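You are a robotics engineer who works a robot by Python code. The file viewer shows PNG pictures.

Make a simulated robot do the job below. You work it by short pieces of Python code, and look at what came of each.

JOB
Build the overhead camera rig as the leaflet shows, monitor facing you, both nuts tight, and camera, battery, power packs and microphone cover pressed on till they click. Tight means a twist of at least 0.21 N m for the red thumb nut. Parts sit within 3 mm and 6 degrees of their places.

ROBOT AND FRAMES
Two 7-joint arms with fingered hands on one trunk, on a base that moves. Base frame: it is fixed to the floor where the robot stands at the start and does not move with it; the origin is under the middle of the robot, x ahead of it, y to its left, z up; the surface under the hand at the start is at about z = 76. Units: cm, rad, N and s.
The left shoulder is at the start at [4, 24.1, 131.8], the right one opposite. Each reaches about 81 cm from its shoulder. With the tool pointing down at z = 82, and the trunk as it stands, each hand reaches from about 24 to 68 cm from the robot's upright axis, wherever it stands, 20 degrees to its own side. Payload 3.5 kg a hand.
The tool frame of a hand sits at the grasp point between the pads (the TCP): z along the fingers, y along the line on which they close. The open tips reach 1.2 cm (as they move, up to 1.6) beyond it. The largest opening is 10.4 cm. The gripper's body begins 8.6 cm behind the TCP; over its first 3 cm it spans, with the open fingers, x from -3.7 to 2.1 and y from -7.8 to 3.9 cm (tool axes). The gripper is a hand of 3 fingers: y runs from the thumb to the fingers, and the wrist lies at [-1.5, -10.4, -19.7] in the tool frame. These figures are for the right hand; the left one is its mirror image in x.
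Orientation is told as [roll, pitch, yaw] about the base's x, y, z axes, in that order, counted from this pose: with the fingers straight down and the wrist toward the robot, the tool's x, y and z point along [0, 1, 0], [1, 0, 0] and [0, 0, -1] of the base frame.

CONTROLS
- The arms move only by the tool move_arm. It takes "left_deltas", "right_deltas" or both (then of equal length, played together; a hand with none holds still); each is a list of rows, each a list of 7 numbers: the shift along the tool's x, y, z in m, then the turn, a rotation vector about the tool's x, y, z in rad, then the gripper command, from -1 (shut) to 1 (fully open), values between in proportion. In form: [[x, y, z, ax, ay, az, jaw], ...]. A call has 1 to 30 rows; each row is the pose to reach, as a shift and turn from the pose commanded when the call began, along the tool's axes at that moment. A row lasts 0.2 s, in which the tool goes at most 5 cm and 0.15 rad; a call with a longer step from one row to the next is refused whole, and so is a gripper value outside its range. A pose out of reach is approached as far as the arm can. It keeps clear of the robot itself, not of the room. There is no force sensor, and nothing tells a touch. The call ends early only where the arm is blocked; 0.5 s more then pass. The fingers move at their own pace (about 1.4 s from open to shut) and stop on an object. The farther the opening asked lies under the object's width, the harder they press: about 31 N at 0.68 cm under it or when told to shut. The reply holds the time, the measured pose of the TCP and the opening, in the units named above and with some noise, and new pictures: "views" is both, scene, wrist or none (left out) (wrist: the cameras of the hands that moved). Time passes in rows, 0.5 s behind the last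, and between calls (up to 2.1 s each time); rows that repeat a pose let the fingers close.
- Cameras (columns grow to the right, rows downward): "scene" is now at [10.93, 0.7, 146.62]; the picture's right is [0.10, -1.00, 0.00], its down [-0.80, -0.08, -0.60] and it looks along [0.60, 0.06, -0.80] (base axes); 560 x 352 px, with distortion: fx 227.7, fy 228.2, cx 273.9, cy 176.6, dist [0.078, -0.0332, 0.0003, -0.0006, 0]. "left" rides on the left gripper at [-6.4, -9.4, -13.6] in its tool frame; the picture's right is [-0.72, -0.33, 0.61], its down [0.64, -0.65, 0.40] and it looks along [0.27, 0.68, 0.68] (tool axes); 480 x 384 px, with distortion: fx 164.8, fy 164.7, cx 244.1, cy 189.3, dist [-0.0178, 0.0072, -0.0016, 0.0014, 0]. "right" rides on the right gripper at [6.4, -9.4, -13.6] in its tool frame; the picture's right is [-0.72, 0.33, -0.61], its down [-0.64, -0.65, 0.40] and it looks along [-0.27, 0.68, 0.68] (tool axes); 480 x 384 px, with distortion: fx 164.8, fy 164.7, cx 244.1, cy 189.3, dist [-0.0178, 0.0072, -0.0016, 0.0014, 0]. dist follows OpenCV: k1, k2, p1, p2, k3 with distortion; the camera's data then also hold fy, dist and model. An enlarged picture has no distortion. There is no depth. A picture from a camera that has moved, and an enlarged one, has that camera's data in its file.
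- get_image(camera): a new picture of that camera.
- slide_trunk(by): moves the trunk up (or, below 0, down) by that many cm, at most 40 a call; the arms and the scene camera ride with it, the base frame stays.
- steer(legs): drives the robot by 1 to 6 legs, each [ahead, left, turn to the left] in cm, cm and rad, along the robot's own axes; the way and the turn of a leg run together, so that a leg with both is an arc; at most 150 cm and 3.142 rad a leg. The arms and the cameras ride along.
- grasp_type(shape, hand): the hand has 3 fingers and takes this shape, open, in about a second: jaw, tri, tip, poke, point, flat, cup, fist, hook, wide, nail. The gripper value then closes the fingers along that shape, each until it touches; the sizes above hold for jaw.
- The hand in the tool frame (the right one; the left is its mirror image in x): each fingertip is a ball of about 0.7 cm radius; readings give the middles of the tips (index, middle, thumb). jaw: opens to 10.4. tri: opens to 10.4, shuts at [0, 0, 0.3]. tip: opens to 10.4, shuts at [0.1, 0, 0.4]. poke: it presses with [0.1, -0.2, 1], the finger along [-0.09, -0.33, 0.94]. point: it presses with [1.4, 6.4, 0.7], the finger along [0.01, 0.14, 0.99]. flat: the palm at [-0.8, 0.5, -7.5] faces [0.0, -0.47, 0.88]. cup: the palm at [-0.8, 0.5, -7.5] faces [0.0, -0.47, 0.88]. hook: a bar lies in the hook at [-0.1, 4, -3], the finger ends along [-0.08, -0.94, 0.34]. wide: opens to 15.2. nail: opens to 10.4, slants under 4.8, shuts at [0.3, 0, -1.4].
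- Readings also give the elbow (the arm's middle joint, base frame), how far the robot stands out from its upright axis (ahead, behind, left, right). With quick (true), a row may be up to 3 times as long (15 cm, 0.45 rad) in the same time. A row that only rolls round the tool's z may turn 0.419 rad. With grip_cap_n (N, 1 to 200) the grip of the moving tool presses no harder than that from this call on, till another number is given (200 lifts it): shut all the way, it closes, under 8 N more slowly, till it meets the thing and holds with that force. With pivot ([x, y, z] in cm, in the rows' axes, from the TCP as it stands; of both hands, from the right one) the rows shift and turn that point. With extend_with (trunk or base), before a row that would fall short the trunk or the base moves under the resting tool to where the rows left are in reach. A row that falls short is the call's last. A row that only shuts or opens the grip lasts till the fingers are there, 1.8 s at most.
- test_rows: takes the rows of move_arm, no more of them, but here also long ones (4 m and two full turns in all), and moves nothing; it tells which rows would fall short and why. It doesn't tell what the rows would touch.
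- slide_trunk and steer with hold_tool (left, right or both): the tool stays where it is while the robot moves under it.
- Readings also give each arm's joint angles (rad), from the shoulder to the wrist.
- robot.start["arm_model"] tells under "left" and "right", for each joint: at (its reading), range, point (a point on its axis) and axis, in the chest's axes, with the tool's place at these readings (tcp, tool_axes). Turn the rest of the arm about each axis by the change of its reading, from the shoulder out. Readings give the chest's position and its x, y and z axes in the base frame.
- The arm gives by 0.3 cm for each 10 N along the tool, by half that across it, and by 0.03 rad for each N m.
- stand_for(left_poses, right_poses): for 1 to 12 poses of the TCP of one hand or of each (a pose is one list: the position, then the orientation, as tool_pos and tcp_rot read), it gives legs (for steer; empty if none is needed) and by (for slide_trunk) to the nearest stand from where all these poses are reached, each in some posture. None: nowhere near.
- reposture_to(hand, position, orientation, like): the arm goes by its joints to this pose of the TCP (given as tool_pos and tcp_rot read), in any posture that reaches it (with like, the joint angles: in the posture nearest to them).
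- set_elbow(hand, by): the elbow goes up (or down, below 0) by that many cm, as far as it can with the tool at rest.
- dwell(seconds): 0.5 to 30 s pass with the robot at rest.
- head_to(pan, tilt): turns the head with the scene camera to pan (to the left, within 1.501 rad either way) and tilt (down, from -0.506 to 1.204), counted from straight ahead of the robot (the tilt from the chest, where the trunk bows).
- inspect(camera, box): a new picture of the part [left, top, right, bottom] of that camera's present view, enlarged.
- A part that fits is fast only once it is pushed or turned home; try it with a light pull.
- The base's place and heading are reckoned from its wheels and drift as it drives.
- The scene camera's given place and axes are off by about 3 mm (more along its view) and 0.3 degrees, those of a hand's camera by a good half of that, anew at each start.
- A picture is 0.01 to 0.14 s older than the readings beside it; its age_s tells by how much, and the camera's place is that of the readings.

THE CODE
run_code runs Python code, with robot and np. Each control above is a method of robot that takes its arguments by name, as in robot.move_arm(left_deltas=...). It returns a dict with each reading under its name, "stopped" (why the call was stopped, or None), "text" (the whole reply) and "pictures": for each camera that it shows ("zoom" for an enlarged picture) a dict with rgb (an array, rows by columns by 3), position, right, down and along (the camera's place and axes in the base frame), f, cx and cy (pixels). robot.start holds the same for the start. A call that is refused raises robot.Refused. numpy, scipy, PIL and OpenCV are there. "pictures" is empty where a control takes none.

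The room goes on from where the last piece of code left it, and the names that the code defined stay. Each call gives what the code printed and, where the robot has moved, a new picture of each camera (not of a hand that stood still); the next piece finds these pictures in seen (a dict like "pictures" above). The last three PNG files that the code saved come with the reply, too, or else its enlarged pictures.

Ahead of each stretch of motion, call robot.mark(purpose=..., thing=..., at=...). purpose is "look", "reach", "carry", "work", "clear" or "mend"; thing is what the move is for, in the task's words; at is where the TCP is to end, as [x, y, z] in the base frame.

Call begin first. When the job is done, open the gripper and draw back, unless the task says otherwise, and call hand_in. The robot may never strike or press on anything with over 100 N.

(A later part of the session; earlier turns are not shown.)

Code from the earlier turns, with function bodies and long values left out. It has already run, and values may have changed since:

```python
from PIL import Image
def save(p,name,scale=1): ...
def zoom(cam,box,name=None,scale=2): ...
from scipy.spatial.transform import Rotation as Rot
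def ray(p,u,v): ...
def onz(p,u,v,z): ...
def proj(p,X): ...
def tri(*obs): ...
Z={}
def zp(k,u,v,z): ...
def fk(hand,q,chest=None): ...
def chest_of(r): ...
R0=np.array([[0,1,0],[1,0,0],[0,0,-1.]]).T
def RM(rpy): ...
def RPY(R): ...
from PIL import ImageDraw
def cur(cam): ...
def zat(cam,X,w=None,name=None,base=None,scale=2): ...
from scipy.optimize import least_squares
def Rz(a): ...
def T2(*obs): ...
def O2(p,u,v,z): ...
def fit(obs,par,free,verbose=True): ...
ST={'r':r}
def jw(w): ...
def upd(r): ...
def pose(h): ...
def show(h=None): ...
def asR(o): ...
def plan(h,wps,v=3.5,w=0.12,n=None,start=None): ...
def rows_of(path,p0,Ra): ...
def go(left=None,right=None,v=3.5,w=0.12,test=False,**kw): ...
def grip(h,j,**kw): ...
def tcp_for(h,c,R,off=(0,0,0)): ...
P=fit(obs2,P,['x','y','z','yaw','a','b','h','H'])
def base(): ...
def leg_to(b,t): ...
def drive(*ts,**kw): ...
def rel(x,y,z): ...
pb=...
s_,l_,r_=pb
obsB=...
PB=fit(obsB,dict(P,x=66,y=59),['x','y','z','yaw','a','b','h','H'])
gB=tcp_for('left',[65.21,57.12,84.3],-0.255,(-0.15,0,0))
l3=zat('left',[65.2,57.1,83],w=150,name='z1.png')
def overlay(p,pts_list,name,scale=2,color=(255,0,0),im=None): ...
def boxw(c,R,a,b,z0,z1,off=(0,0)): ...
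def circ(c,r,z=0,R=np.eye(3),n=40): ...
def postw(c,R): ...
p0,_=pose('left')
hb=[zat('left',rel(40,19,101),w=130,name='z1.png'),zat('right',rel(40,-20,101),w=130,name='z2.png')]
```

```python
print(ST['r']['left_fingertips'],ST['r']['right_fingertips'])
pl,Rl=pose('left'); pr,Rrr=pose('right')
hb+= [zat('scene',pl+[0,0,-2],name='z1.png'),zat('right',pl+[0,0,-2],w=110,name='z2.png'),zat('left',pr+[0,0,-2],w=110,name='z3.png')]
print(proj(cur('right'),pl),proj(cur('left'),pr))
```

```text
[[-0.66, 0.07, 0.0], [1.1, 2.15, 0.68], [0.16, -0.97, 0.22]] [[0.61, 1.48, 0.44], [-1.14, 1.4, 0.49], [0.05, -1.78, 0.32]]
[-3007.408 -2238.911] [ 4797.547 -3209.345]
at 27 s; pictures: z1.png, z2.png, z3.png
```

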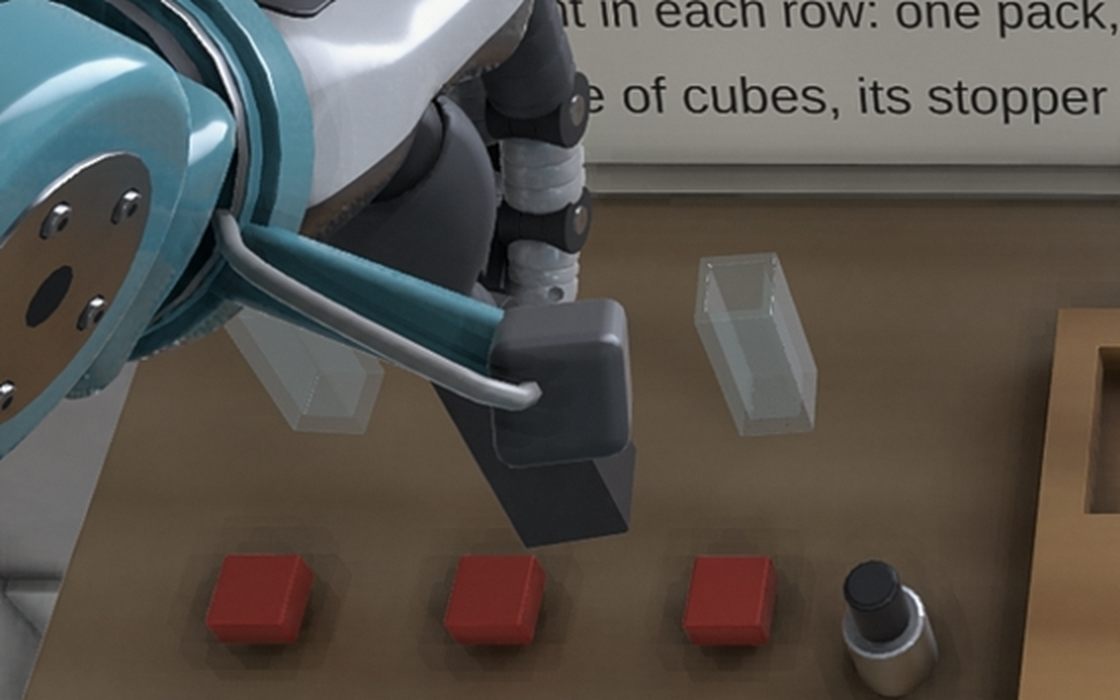

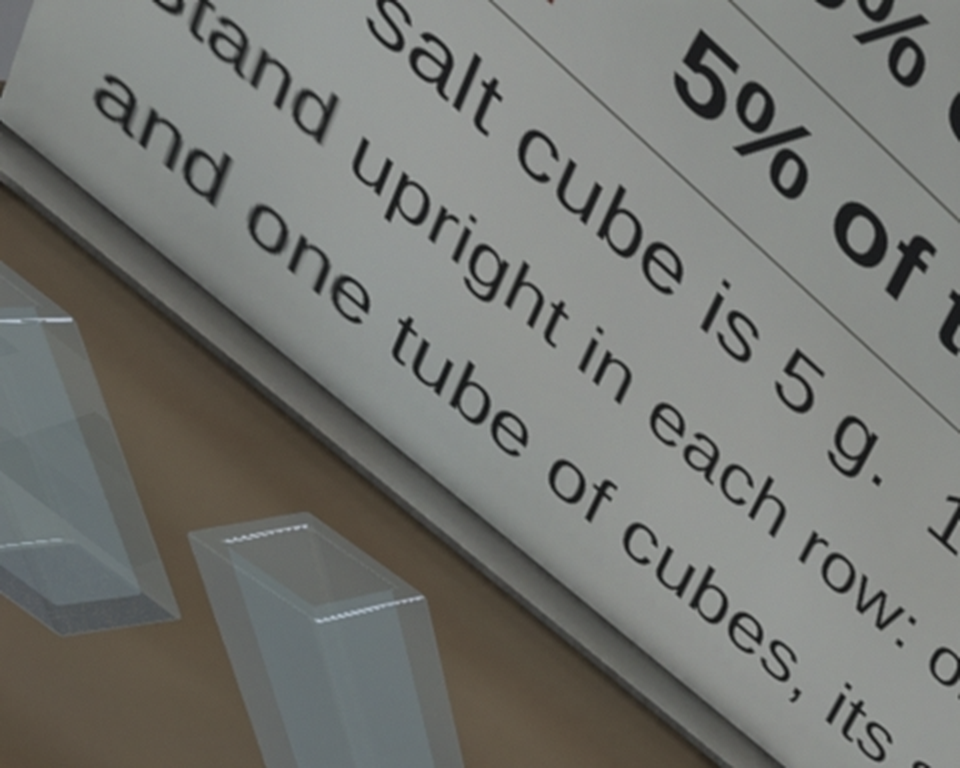

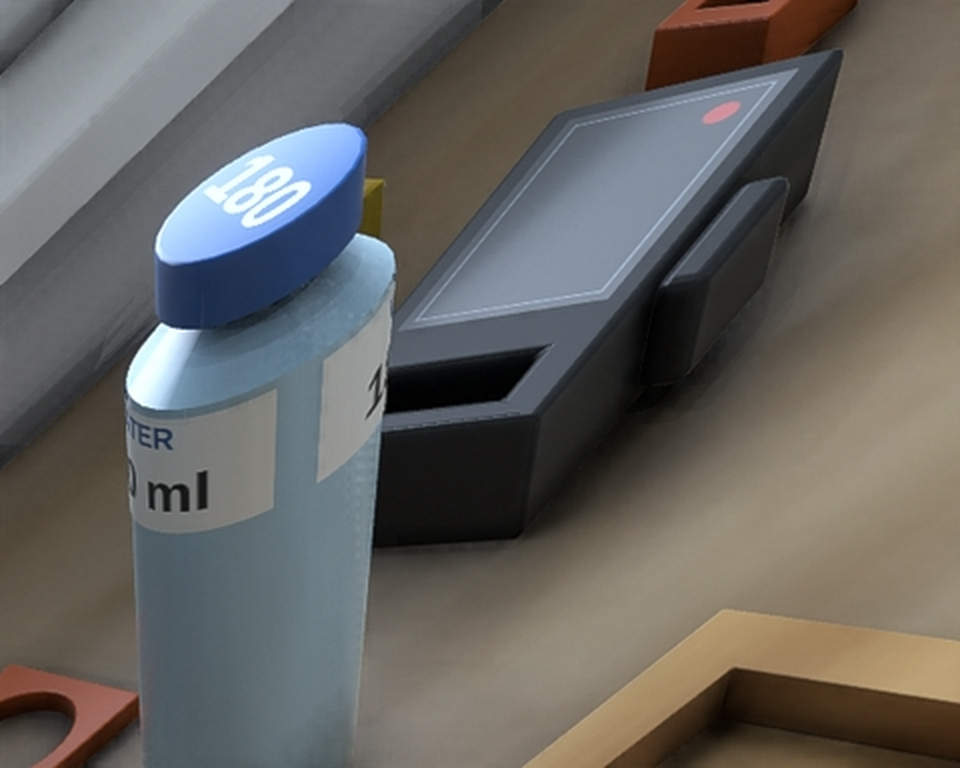

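```python
def PR(P): return Rot.from_rotvec([P.get('rx',0),P.get('ry',0),0]).as_matrix()@Rz(P['yaw'])
def PC(P): return np.array([P['x'],P['y'],P['z']])
def fit(obs,par,free,verbose=True,prior=None):
    def world(P,e): return PC(P)+PR(P)@np.array(eval(e,{'np':np},dict(P)) if isinstance(e,str) else e,float)
    def res(v):
        P=dict(par); P.update(zip(free,v)); out=[]
        for p,e,u,w in obs:
            q=np.array([u,w])/2
            if isinstance(e,list) and e[0]=='circ':   # ['circ', centre, radius]
                c=world(P,e[1]); rad=eval(e[2],{},dict(P)) if isinstance(e[2],str) else e[2]; R=PR(P)
                t=np.linspace(0,2*np.pi,181); pts=proj(p,c+rad*(np.outer(np.cos(t),R[:,0])+np.outer(np.sin(t),R[:,1])))
                i=np.argmin(np.linalg.norm((pts[1:]+pts[:-1])/2-q,axis=1)); d=pts[i+1]-pts[i]; d/=np.linalg.norm(d)
                out+=[(d[0]*(q-pts[i])[1]-d[1]*(q-pts[i])[0])*((c-p['position'])@p['along'])/p['f'],0]
            elif isinstance(e,list):
                A,B=world(P,e[0]),world(P,e[1]); a,b=proj(p,A),proj(p,B); d=(b-a)/np.linalg.norm(b-a)
                out+=[(d[0]*(q-a)[1]-d[1]*(q-a)[0])*(((A+B)/2-p['position'])@p['along'])/p['f'],0]
            else:
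                X=world(P,e); out+=list((proj(p,X)-q)*((X-p['position'])@p['along'])/p['f'])
        for k,(m,wt) in (prior or {}).items(): out+=[(P[k]-m)*wt,0]
        return np.array(out)
    s=least_squares(res,[par.get(k,0) for k in free],x_scale='jac'); P=dict(par); P.update(zip(free,s.x))
    if verbose:
        try: sd=np.sqrt(np.diag(np.linalg.inv(s.jac.T@s.jac)))*0.03
        except Exception: sd=np.zeros(len(free))
        print({k:round(float(v),3) for k,v in P.items()},'sd',dict(zip(free,np.round(sd,3).tolist())),'\n res cm',np.round(s.fun.reshape(-1,2),2).tolist())
    return P
def intool(h,P,pose_=None):
    p,R=pose_ or pose(h); c=R.T@(PC(P)-p); Ro=R.T@PR(P)
    print(h,'in tool: origin',c.round(2),'rot vs upright',Rot.from_matrix(R0@Ro).as_euler('xyz').round(3)); return c,Ro
POST=dict(a=1.16,b=0.8,h=8.95,H=13.72)
l_,r_,s_=hb[0],hb[1],hb[2]
oB=[(l_,'-a,-a,0',689,465),(l_,'-a,a,0',604,551),(l_,'a,-a,0',624,377),(l_,['a,-a,0','a,-a,h'],450,293),(l_,['-a,-a,0','-a,-a,h'],450,360),(l_,['-a,a,0','-a,a,h'],365,468),(l_,'-b,-b,h',323,322),
(s_,'-a,a,0',526,548),(s_,'-a,-a,0',629,531),(s_,'a,-a,0',636,446),(s_,['-a,a,0','-a,a,h'],432,384)]
PBh=fit([o for o in oB if o[0] is l_],dict(POST,x=pl[0],y=pl[1],z=pl[2]-8,yaw=0.08,rx=0,ry=0),['x','y','z','yaw','rx','ry'],prior={'z':(pl[2]-8.1,0.3)}); intool('left',PBh)
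fit([o for o in oB if o[0] is s_],PBh,['x','y'])
oA=[(r_,'-a,a,0',256,459),(r_,'-a,-a,0',352,531),(r_,'a,a,0',322,357),(r_,'a,a,h',586,209),(r_,'-a,a,h',527,342),(r_,'-b,b,h',558,333),(r_,'b,b,H',848,117),(r_,['-a,-a,0','-a,-a,h'],485,491),(r_,['-b,b,h','-b,b,H'],755,246)]
PAh=fit(oA,dict(POST,x=pr[0],y=pr[1],z=pr[2]-8,yaw=0.08,rx=0,ry=0),['x','y','z','yaw','rx','ry'],prior={'z':(pr[2]-8.0,0.3)}); intool('right',PAh)
overlay(l_,postw(PC(PBh),PR(PBh)),'z1.png');overlay(r_,postw(PC(PAh),PR(PAh)),'z2.png');
```

```text
{'a': 1.16, 'b': 0.8, 'h': 8.95, 'H': 13.72, 'x': 51.833, 'y': 59.715, 'z': 95.705, 'yaw': 0.207, 'rx': -0.093, 'ry': 0.097} sd {'x': 0.035, 'y': 0.032, 'z': 0.083, 'yaw': 0.01, 'rx': 0.005, 'ry': 0.005} 
 res cm [[0.03, 0.02], [0.0, 0.0], [-0.03, -0.03], [-0.03, 0.0], [0.02, 0.0], [0.06, 0.0], [0.0, -0.05], [-0.06, 0.0]]
left in tool: origin [ 0.24 -0.21  8.28] rot vs upright [-0.071  0.113  0.126]
{'a': 1.16, 'b': 0.8, 'h': 8.95, 'H': 13.72, 'x': 51.757, 'y': 60.385, 'z': 95.705, 'yaw': 0.207, 'rx': -0.093, 'ry': 0.097} sd {'x': 0.018, 'y': 0.017} 
 res cm [[0.03, -0.04], [-0.03, -0.0], [0.0, 0.05], [0.0, 0.0]]
{'a': 1.16, 'b': 0.8, 'h': 8.95, 'H': 13.72, 'x': 54.83, 'y': 20.748, 'z': 96.125, 'yaw': 0.069, 'rx': 0.004, 'ry': -0.02} sd {'x': 0.031, 'y': 0.024, 'z': 0.066, 'yaw': 0.009, 'rx': 0.002, 'ry': 0.004} 
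 res cm [[-0.03, 0.02], [0.05, -0.01], [-0.02, -0.02], [0.06, -0.0], [-0.03, -0.03], [-0.03, 0.01], [0.0, -0.0], [-0.01, 0.0], [-0.01, 0.0], [-0.03, 0.0]]
right in tool: origin [-0.07  0.04  8.11] rot vs upright [-0.002 -0.024 -0.007]
at 27 s; pictures: z1.png, z2.png
```

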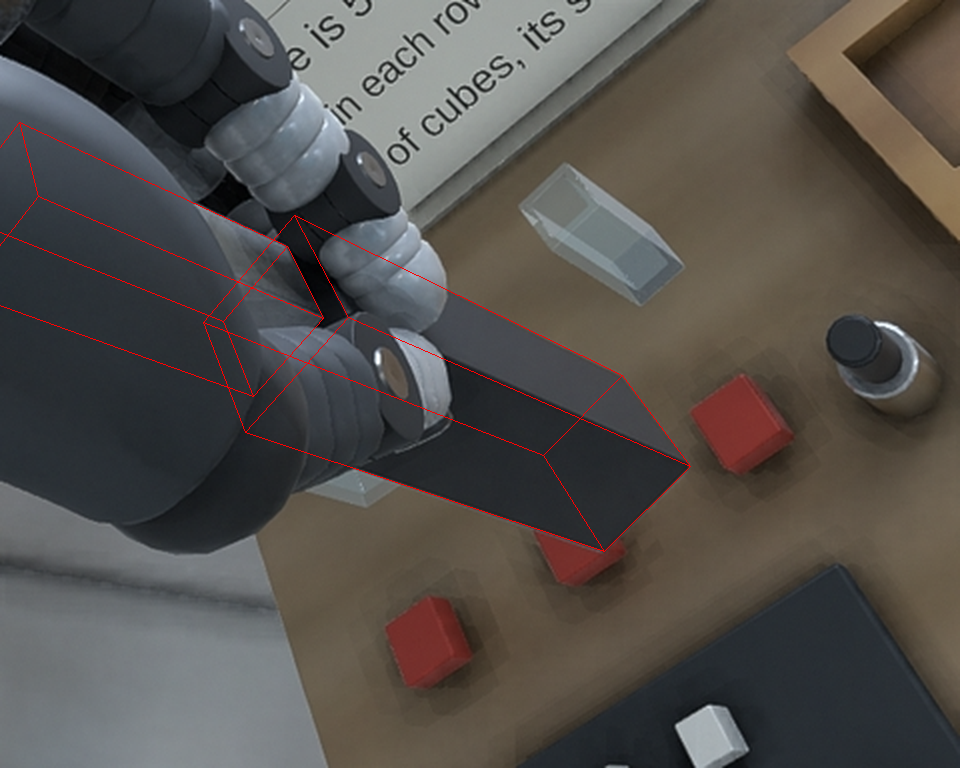

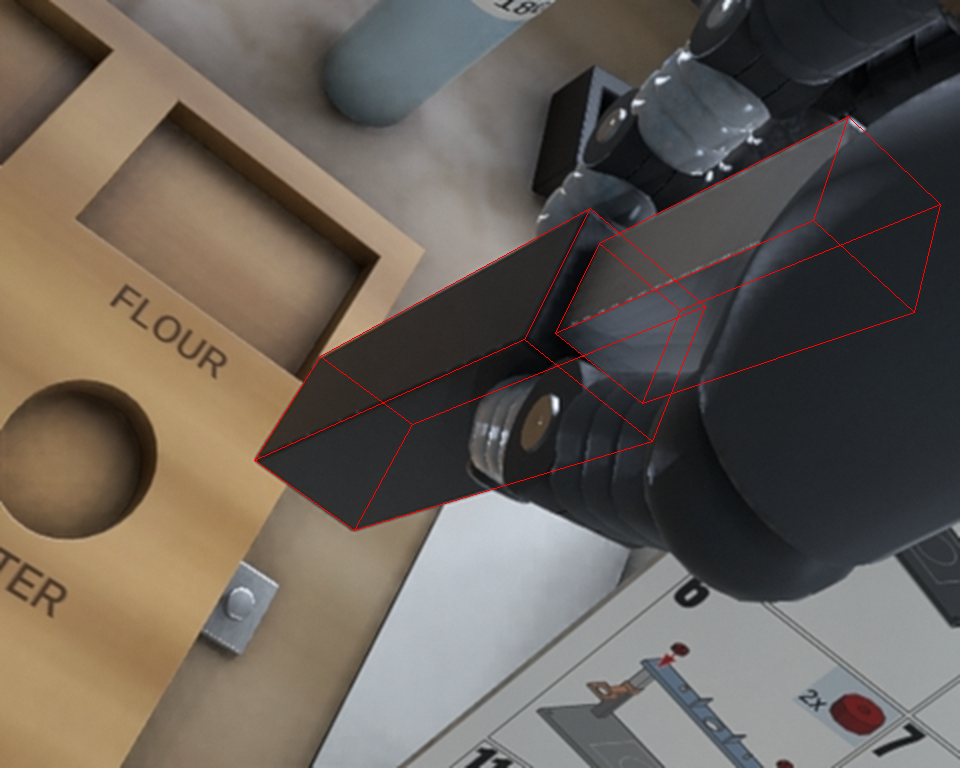

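```python
r=upd(robot.dwell(seconds=0.5)); print(r['time_s'],r['left_fingertips'],r['left_width'],r['right_fingertips'])
p=zat('left',rel(40,19,101),w=130); overlay(p,postw(PC(PBh),PR(PBh)),'z1.png'); show()
```

```text
27.9 [[-0.66, 0.07, 0.0], [1.1, 2.15, 0.68], [0.37, -1.04, 0.16]] 0.94 [[0.61, 1.48, 0.44], [-1.14, 1.4, 0.49], [0.05, -1.78, 0.32]]
left [52.08, 59.49, 103.99] [-0.001, 0.001, 0.077] w 0.94 q [0.145, 0.328, -0.344, 2.243, 0.093, -1.634, 0.466] el [20.08, 71.05, 109.5]
right [54.81, 20.78, 104.24] [0.004, 0.003, 0.076] w 1.43 q [0.208, 0.531, -0.456, 2.265, 0.211, -1.6, 0.67] el [26.92, 0.41, 112.2]
t 27.9 base [13.58, 37.36, 0.078] chest [14.59, 37.58, 137.89] out [45.9, 24.0, 39.4, 45.4]
at 28 s; pictures: scene, z1.png
```

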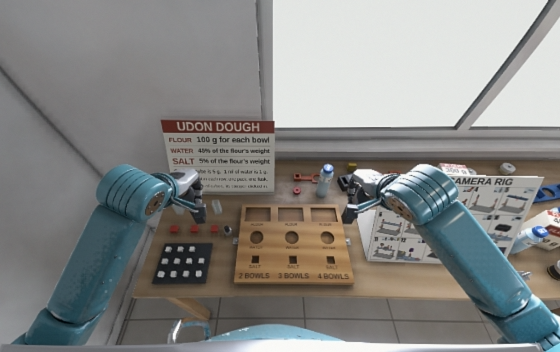

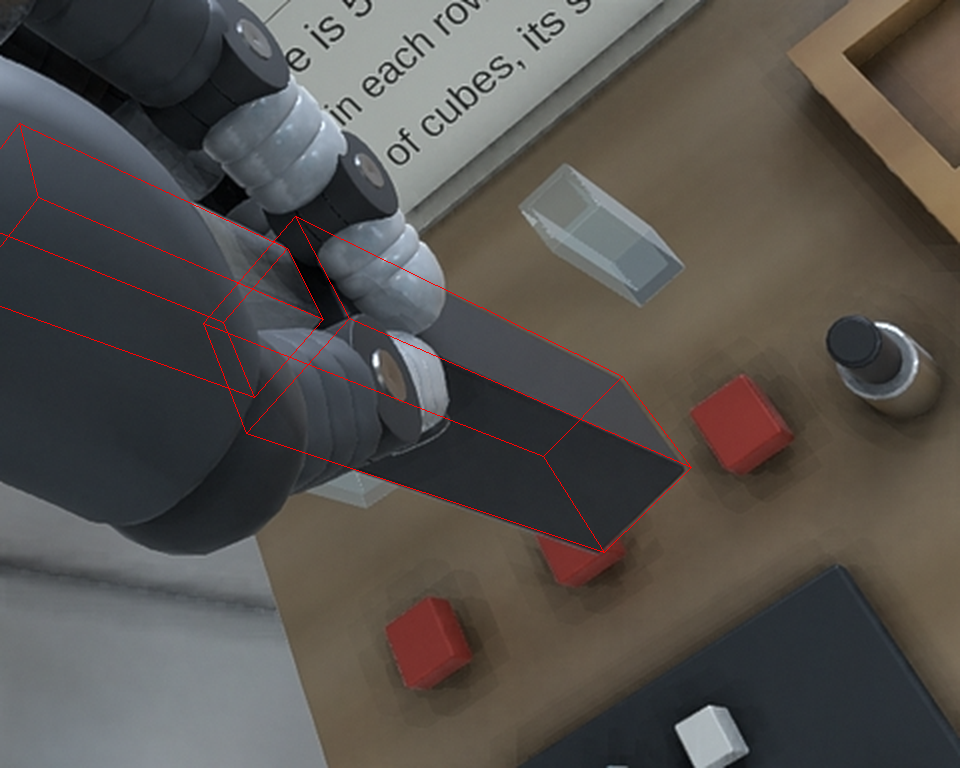

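```python
robot.mark(purpose='carry',thing='both lower posts',at=[67,-65,92])
r=drive((21,-88,0.08))
print(r['left_fingertips'],r['right_fingertips'])
S3=r['pictures']['scene']; save(S3,'z1.png',2.5)
```

```text
left [58.95, -66.53, 103.99] [0.0, 0.002, 0.048] w 0.73 q [0.145, 0.326, -0.344, 2.243, 0.093, -1.634, 0.466] el [27.3, -54.13, 109.69]
right [60.35, -105.33, 104.19] [0.005, 0.001, 0.043] w 1.43 q [0.208, 0.532, -0.454, 2.265, 0.211, -1.6, 0.67] el [31.91, -125.09, 111.8]
t 34.2 base [19.62, -87.64, 0.046] chest [20.71, -87.32, 137.9] out [45.9, 24.0, 39.4, 45.5]
[[-0.56, -0.12, -0.03], [1.28, 2.02, 0.61], [0.49, -1.18, 0.22]] [[0.61, 1.48, 0.44], [-1.16, 1.41, 0.36], [0.05, -1.84, 0.29]]
at 34 s; pictures: scene, right, left, z1.png
```

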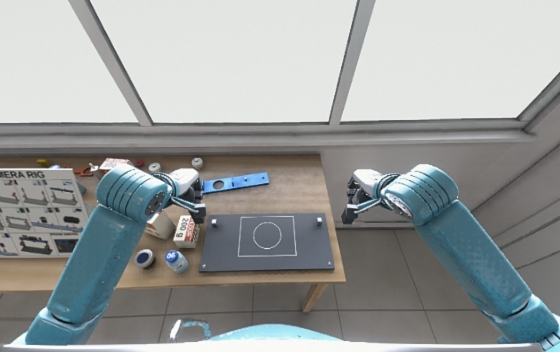

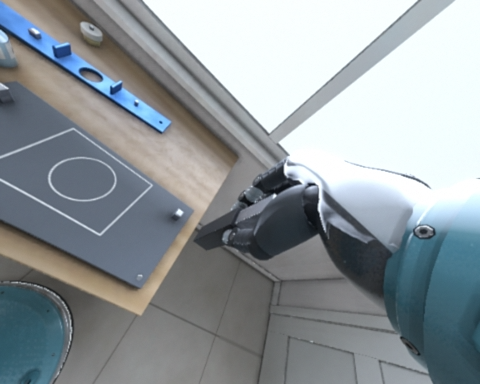

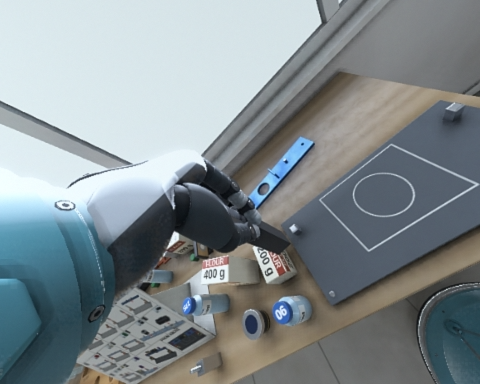

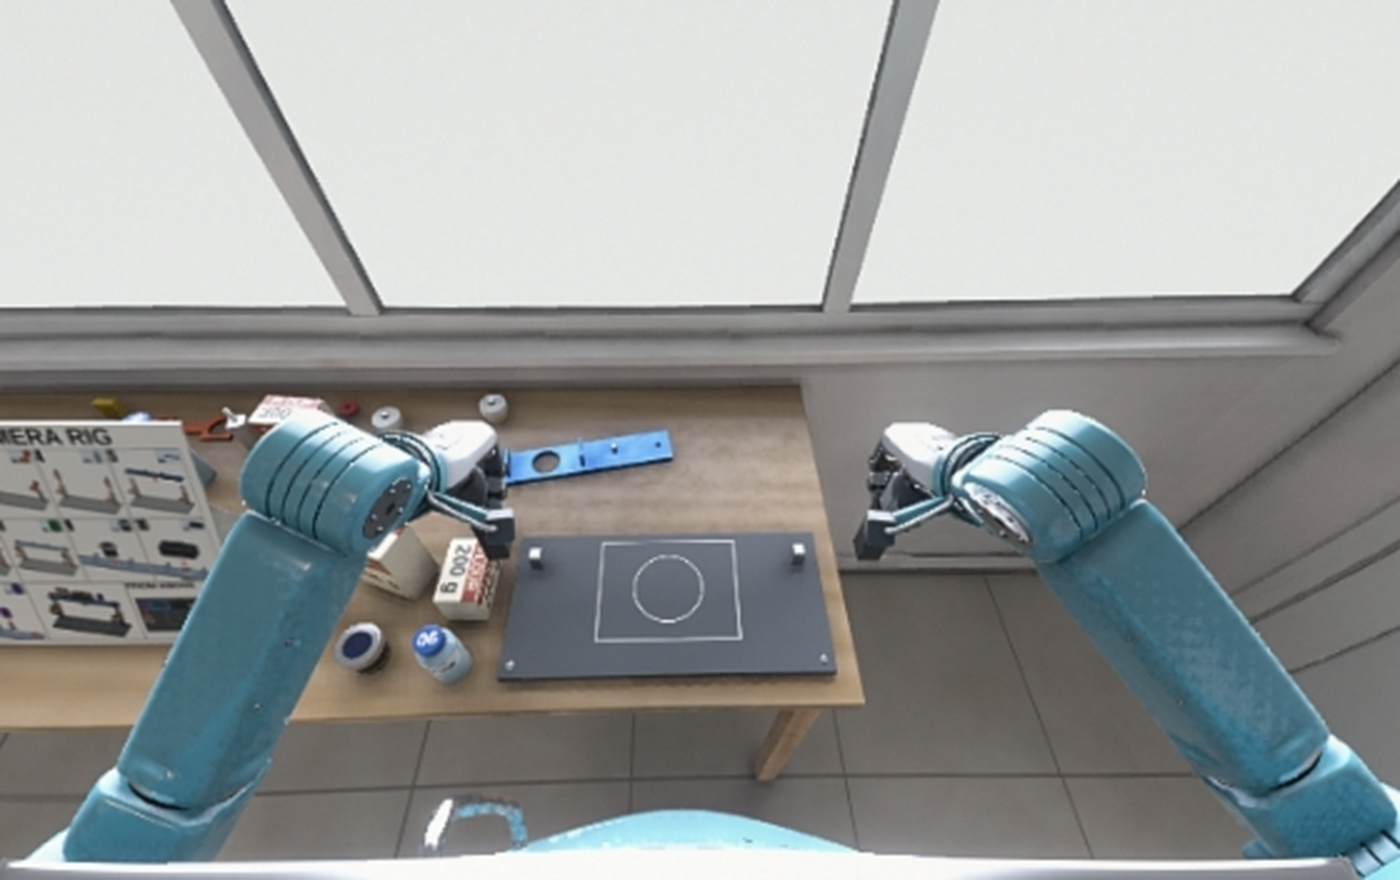

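```python
pp={}
pp['sL']=zoom('scene',[195,208,288,266],'z1.png')
pp['sR']=zoom('scene',[247,208,340,266],'z2.png')
pp['l']=zoom('left',[275,130,435,258],'z3.png')
```

```text
at 34 s; pictures: z1.png, z2.png, z3.png
```

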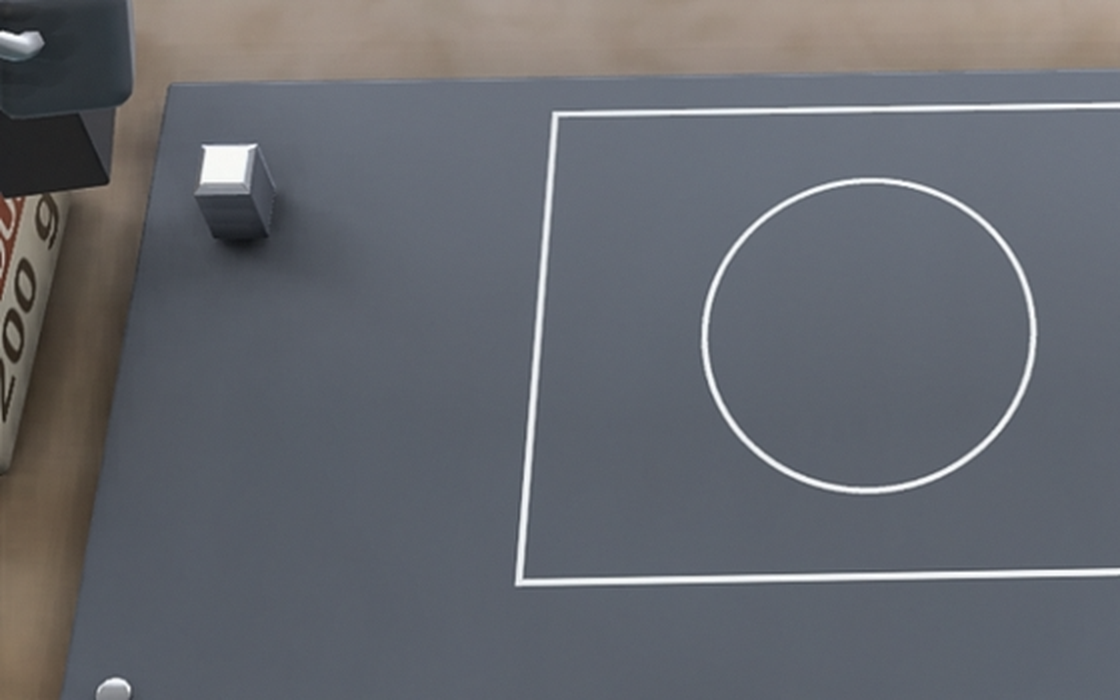

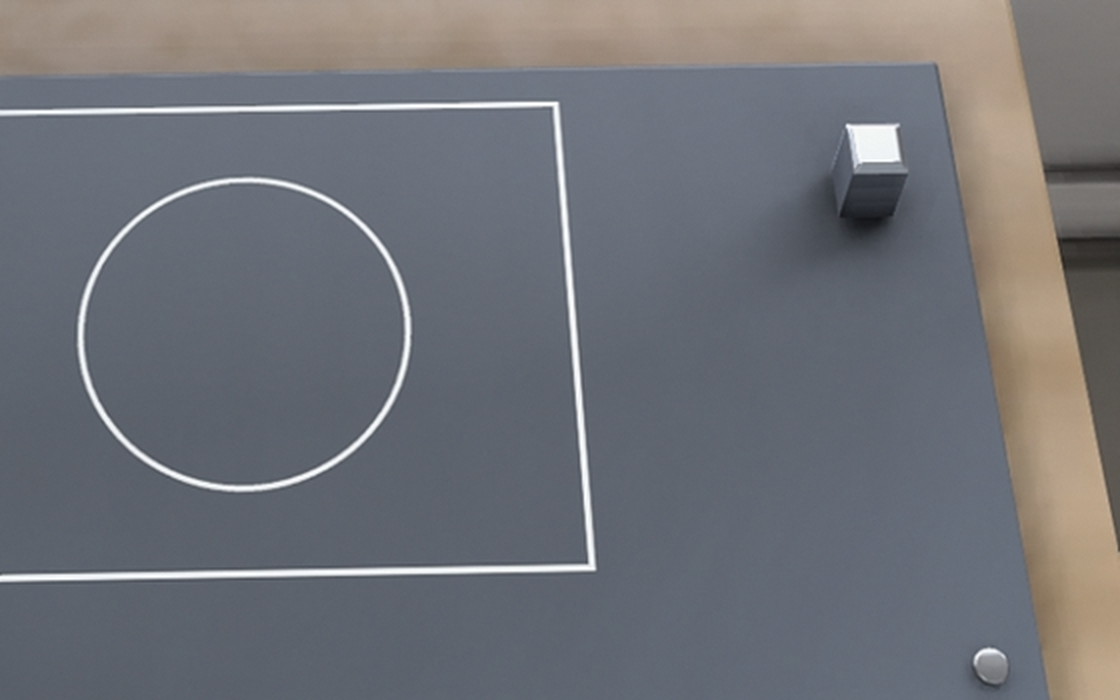

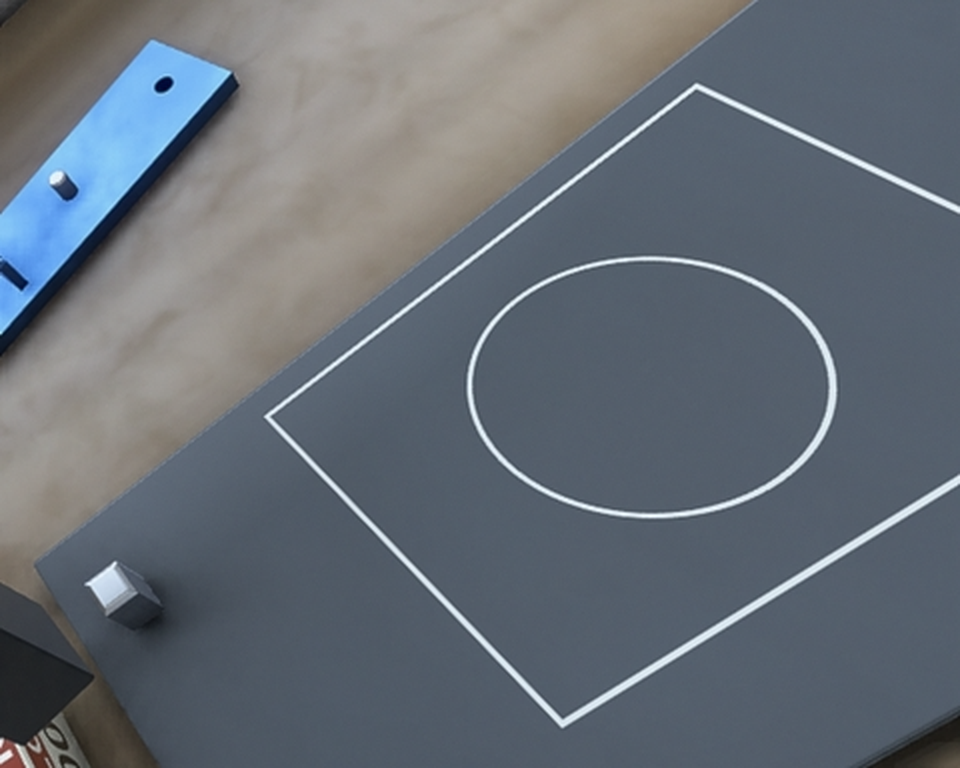

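```python
pp['r']=zoom('right',[45,118,205,246],'z1.png')
pp['lp']=zoom('left',[235,198,315,262],'z2.png')
pp['rp']=zoom('right',[160,190,240,254],'z3.png')
```

```text
at 34 s; pictures: z1.png, z2.png, z3.png
```

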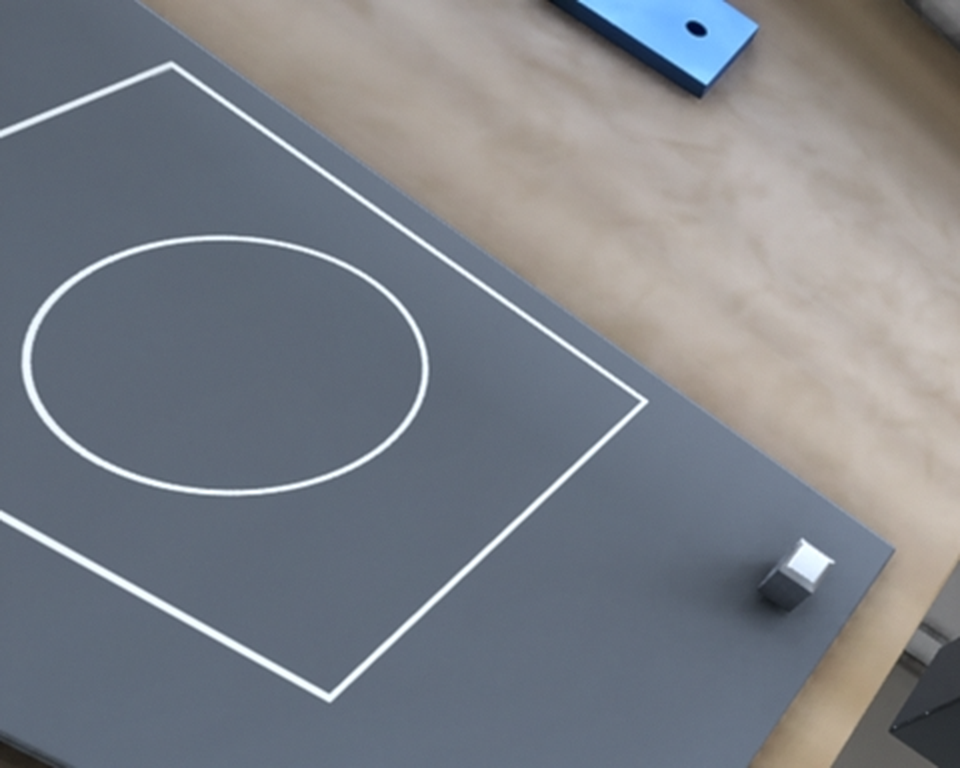

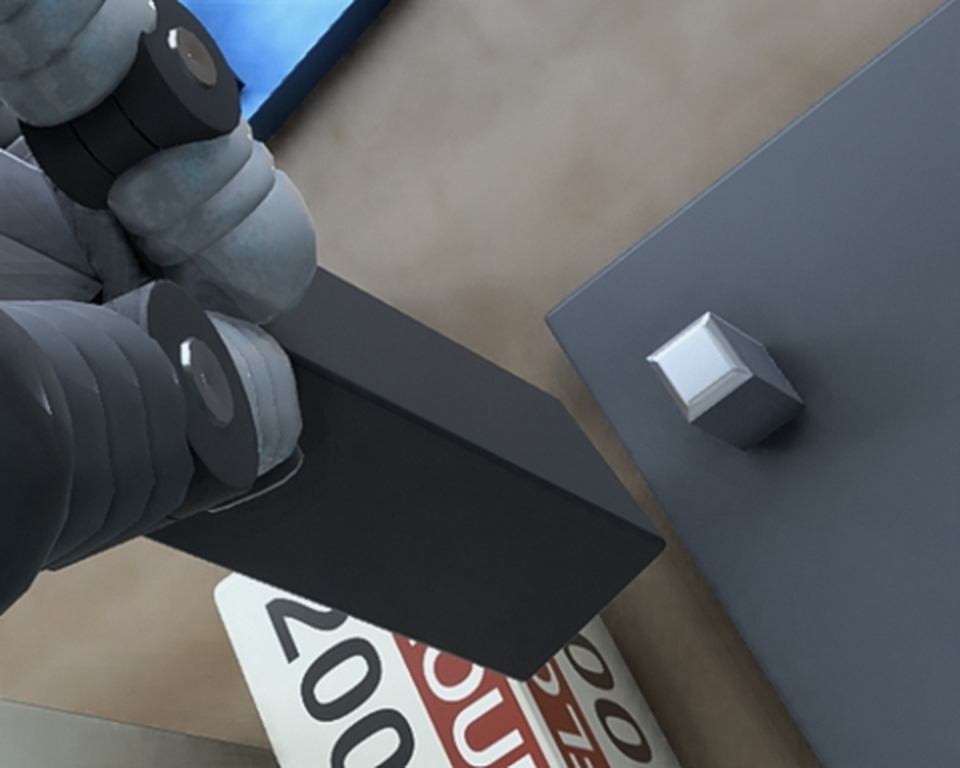

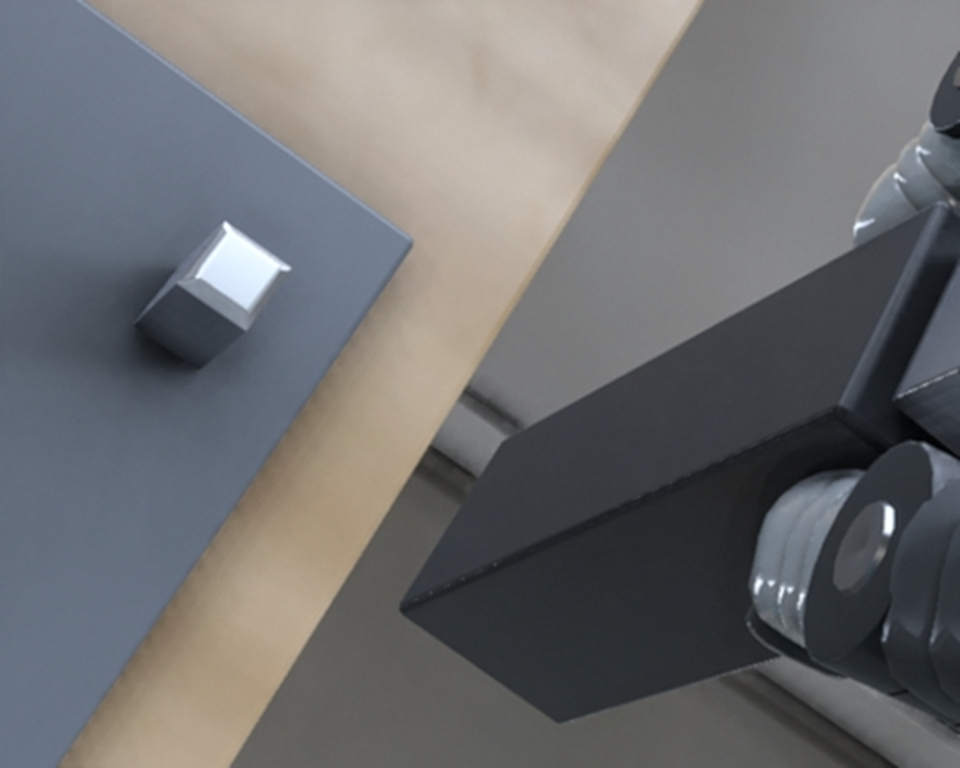

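```python
sL,sR,l_,r_,lp,rp=[pp[k] for k in('sL','sR','l','r','lp','rp')]
oS=[(sL,'xb,w,0',555.5,114),(sL,'xf,w,0',519,582),(sR,'xb,-w,0',556,104),(sR,'xf,-w,0',592,568),(sL,'xB,W,0',168,84),(sR,'xB,-W,0',937,64),
(sL,'-b,D+b,ph',194,194),(sL,'-b,D-b,ph',251,194),(sL,'b,D-b,ph',258,145),(sL,'-b,D+b,0',213,238),(sL,'-b,D-b,0',268,238),(sR,'-b,-D+b,ph',851,175),(sR,'-b,-D-b,ph',908,174),(sR,'-b,-D+b,0',839,218),(sR,'-b,-D-b,0',894,217),(sR,'b,-D-b,ph',901,125)]
oL=[(l_,'xb,w,0',267.5,416),(l_,'xf,w,0',563,722),(l_,'xb,-w,0',696,87),(lp,'xB,W,0',545,316),(lp,'-b,D+b,ph',690,423),(lp,'-b,D-b,ph',753,374),(lp,'b,D-b,ph',709,311),(lp,'b,D+b,ph',646,359),(lp,'-b,D-b,0',805,405),(lp,'-b,D+b,0',747,450),(lp,'b,D-b,0',765,347)]
oR=[(r_,'xb,w,0',172,65),(r_,'xb,-w,0',645,401.5),(r_,'xf,-w,0',329.5,697),(rp,'xB,-W,0',414,241),(rp,'-b,-D+b,ph',178,284),(rp,'-b,-D-b,ph',246,331),(rp,'b,-D-b,ph',292,269),(rp,'b,-D+b,ph',224,222),(rp,'-b,-D+b,0',136,324),(rp,'-b,-D-b,0',199,367)]
PL0=dict(x=68,y=-80,z=77.5,yaw=0.06,D=18.5,b=.8,ph=2.8,xb=2,xf=-12,w=9,xB=3,W=21)
PL=fit(oS+oL+oR,PL0,list(PL0))
PL=fit(oL+oR,PL0,list(PL0))
for o in(oS,oL,oR): fit(o,PL,['x','y','z','yaw'])
pl,Rl=pose('left'); pr,Rrr=pose('right')
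oB=[(lp,'-a,-a,0',667,544),(lp,'-a,a,0',526,683),(lp,'a,-a,0',558,397),(lp,['a,-a,0','a,-a,h'],320,267),(lp,['-a,-a,0','-a,-a,h'],300,358),(lp,['-a,a,0','-a,a,h'],148,539),(lp,'-b,-b,h',100,289)]
PBh=fit(oB,dict(POST,x=pl[0],y=pl[1],z=pl[2]-8,yaw=0.08,rx=0,ry=0),['x','y','z','yaw','rx','ry'],prior={'z':(pl[2]-8.2,0.3)}); intool('left',PBh)
oA=[(rp,'-a,a,0',399,607),(rp,'-a,-a,0',560,723),(rp,'a,a,0',507,439),(rp,'a,a,h',941,200),(rp,'-a,a,h',839,412),(rp,'-b,b,h',894,398),(rp,['-a,-a,0','-a,-a,h'],775,658)]
PAh=fit(oA,dict(POST,x=pr[0],y=pr[1],z=pr[2]-8,yaw=0.08,rx=0,ry=0),['x','y','z','yaw','rx','ry'],prior={'z':(pr[2]-8.1,0.3)}); intool('right',PAh)
```

```text
{'x': 67.443, 'y': -82.881, 'z': 77.022, 'yaw': 0.065, 'D': 18.604, 'b': 0.798, 'ph': 2.761, 'xb': 3.144, 'xf': -11.206, 'w': 9.569, 'xB': 4.375, 'W': 21.56} sd {'x': 0.018, 'y': 0.005, 'z': 0.032, 'yaw': 0.0, 'D': 0.009, 'b': 0.005, 'ph': 0.027, 'xb': 0.017, 'xf': 0.019, 'w': 0.01, 'xB': 0.02, 'W': 0.017} 
 res cm [[0.25, -0.03], [0.22, -0.06], [0.17, -0.0], [0.16, -0.03], [0.32, -0.02], [0.19, -0.03], [0.29, -0.01], [0.24, -0.03], [0.26, -0.05], [0.32, -0.05], [0.28, -0.08], [0.23, -0.02], [0.16, -0.02], [0.18, -0.03], [0.12, -0.02], [0.13, -0.02], [-0.12, 0.18], [-0.16, 0.25], [-0.06, 0.19], [-0.15, 0.19], [-0.12, 0.14], [-0.11, 0.18], [-0.12, 0.16], [-0.09, 0.13], [-0.11, 0.19], [-0.18, 0.18], [-0.19, 0.11], [-0.02, -0.09], [-0.07, -0.11], [-0.08, -0.07], [-0.08, -0.07], [-0.11, -0.1], [-0.1, -0.09], [-0.11, -0.09], [-0.08, -0.09], [-0.14, -0.07], [-0.08, -0.04]]
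{'x': 67.39, 'y': -83.051, 'z': 77.206, 'yaw': 0.064, 'D': 18.541, 'b': 0.787, 'ph': 2.771, 'xb': 3.135, 'xf': -11.131, 'w': 9.518, 'xB': 4.369, 'W': 21.455} sd {'x': 0.021, 'y': 0.007, 'z': 0.037, 'yaw': 0.0, 'D': 0.01, 'b': 0.006, 'ph': 0.037, 'xb': 0.021, 'xf': 0.025, 'w': 0.012, 'xB': 0.027, 'W': 0.023} 
 res cm [[0.05, 0.01], [-0.02, 0.09], [0.13, 0.03], [-0.0, 0.01], [0.0, -0.02], [0.0, 0.03], [0.01, 0.03], [0.05, -0.02], [0.02, 0.05], [-0.04, 0.03], [-0.05, -0.02], [0.12, -0.02], [0.02, -0.06], [0.02, -0.06], [-0.0, -0.01], [-0.0, -0.03], [-0.0, -0.04], [-0.02, -0.02], [0.03, -0.01], [-0.03, -0.0], [0.01, 0.02]]
{'x': 67.141, 'y': -82.695, 'z': 77.515, 'yaw': 0.066, 'D': 18.541, 'b': 0.787, 'ph': 2.771, 'xb': 3.135, 'xf': -11.131, 'w': 9.518, 'xB': 4.369, 'W': 21.455} sd {'x': 0.017, 'y': 0.008, 'z': 0.032, 'yaw': 0.0} 
 res cm [[0.02, 0.01], [-0.0, -0.01], [-0.04, 0.02], [-0.04, 0.01], [0.05, 0.01], [0.0, -0.02], [0.01, 0.03], [-0.06, 0.0], [-0.04, -0.0], [0.04, -0.0], [-0.01, -0.03], [0.09, -0.01], [0.0, -0.01], [0.03, -0.0], [-0.04, 0.0], [-0.02, 0.0]]
{'x': 67.485, 'y': -83.051, 'z': 77.185, 'yaw': 0.068, 'D': 18.541, 'b': 0.787, 'ph': 2.771, 'xb': 3.135, 'xf': -11.131, 'w': 9.518, 'xB': 4.369, 'W': 21.455} sd {'x': 0.018, 'y': 0.01, 'z': 0.037, 'yaw': 0.001} 
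 res cm [[0.01, -0.01], [-0.01, 0.01], [-0.0, -0.01], [-0.01, 0.02], [0.01, -0.03], [0.01, 0.01], [0.01, 0.01], [0.05, -0.02], [0.02, 0.03], [-0.03, 0.02], [-0.05, -0.03]]
{'x': 67.308, 'y': -83.066, 'z': 77.237, 'yaw': 0.067, 'D': 18.541, 'b': 0.787, 'ph': 2.771, 'xb': 3.135, 'xf': -11.131, 'w': 9.518, 'xB': 4.369, 'W': 21.455} sd {'x': 0.018, 'y': 0.01, 'z': 0.037, 'yaw': 0.001} 
 res cm [[0.01, 0.0], [-0.01, -0.03], [0.01, 0.01], [-0.0, -0.01], [0.0, -0.01], [0.01, -0.02], [-0.02, -0.01], [0.03, 0.01], [-0.03, 0.02], [0.02, 0.04]]
{'a': 1.16, 'b': 0.8, 'h': 8.95, 'H': 13.72, 'x': 58.65, 'y': -65.637, 'z': 95.81, 'yaw': 0.194, 'rx': -0.04, 'ry': 0.099} sd {'x': 0.036, 'y': 0.032, 'z': 0.083, 'yaw': 0.01, 'rx': 0.004, 'ry': 0.005} 
 res cm [[0.02, 0.0], [0.0, -0.02], [-0.01, 0.01], [0.01, 0.0], [0.03, 0.0], [-0.0, 0.0], [0.01, -0.03], [0.01, 0.0]]
left in tool: origin [ 0.91 -0.24  8.18] rot vs upright [-0.02   0.102  0.145]
{'a': 1.16, 'b': 0.8, 'h': 8.95, 'H': 13.72, 'x': 60.354, 'y': -105.555, 'z': 96.082, 'yaw': 0.036, 'rx': 0.005, 'ry': -0.014} sd {'x': 0.037, 'y': 0.028, 'z': 0.08, 'yaw': 0.009, 'rx': 0.003, 'ry': 0.004} 
 res cm [[-0.0, 0.01], [0.01, -0.01], [-0.01, 0.01], [0.04, -0.01], [0.0, -0.02], [-0.03, 0.02], [0.01, 0.0], [-0.0, 0.0]]
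right in tool: origin [-0.27  0.    8.11] rot vs upright [-0.001 -0.015 -0.007]
at 34 s; pictures: none, as the robot has not moved
```

```python
print('flour200 FRb',onz(S3,487/2.5,620/2.5,76.1),'BRb',onz(S3,503/2.5,560/2.5,76.1))
PL.update(x=67.4,y=-83.05,z=77.2,yaw=0.067,D=18.52)
def plate(x,y,z,P=None): P=P or PL; return PC(P)+Rz(P['yaw'])@np.array([x,y,z],float)
def toolfor(held,pos,Robj):
    c,Ro=held; Robj=Rz(Robj) if np.ndim(Robj)==0 else Robj; R=Robj@Ro.T; return np.array(pos,float)-R@c,R
HL=intool('left',PBh); HR=intool('right',PAh)
tl=toolfor(HL,plate(0,PL['D'],3.9),PL['yaw']); tr=toolfor(HR,plate(0,-PL['D'],3.9),PL['yaw'])
print(tl[0],RPY(tl[1]),tr[0],RPY(tr[1]))
robot.mark(purpose='carry',thing='lower posts onto the plate pegs',at=tl[0].tolist())
go(left=[(tl[0]+[-1,0,6],tl[1]),(tl[0],tl[1])],right=[(tr[0]+[-1,0,6],tr[1]),(tr[0],tr[1])],v=2.5)
lp=zat('left',plate(0,PL['D'],5.5),w=96,name='z1.png'); rp=zat('right',plate(0,-PL['D'],5.5),w=96,name='z2.png'); sp=zat('scene',plate(0,PL['D'],4),name='z3.png')
print(ST['r']['left_fingertips'])
```

```text
flour200 FRb [ 58.105 -58.593  76.1  ] BRb [ 66.969 -58.482  76.1  ]
left in tool: origin [ 0.91 -0.24  8.18] rot vs upright [-0.02   0.102  0.145]
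right in tool: origin [-0.27  0.    8.11] rot vs upright [-0.001 -0.015 -0.007]
[ 65.506 -65.716  89.228] [ 0.035 -0.098 -0.081] [  68.743 -101.261   89.206] [0.001 0.015 0.074]
left at [65.43, -65.64, 89.31] [0.035, -0.097, -0.078] w 0.71 err [-0.08  0.08  0.08]
right at [68.68, -101.19, 89.08] [0.001, 0.015, 0.076] w 1.43 err [-0.06  0.07 -0.13]
[[-0.56, -0.12, -0.03], [1.28, 2.02, 0.61], [0.49, -1.18, 0.22]]
at 37 s; pictures: scene, right, left, z1.png, z2.png, z3.png
```

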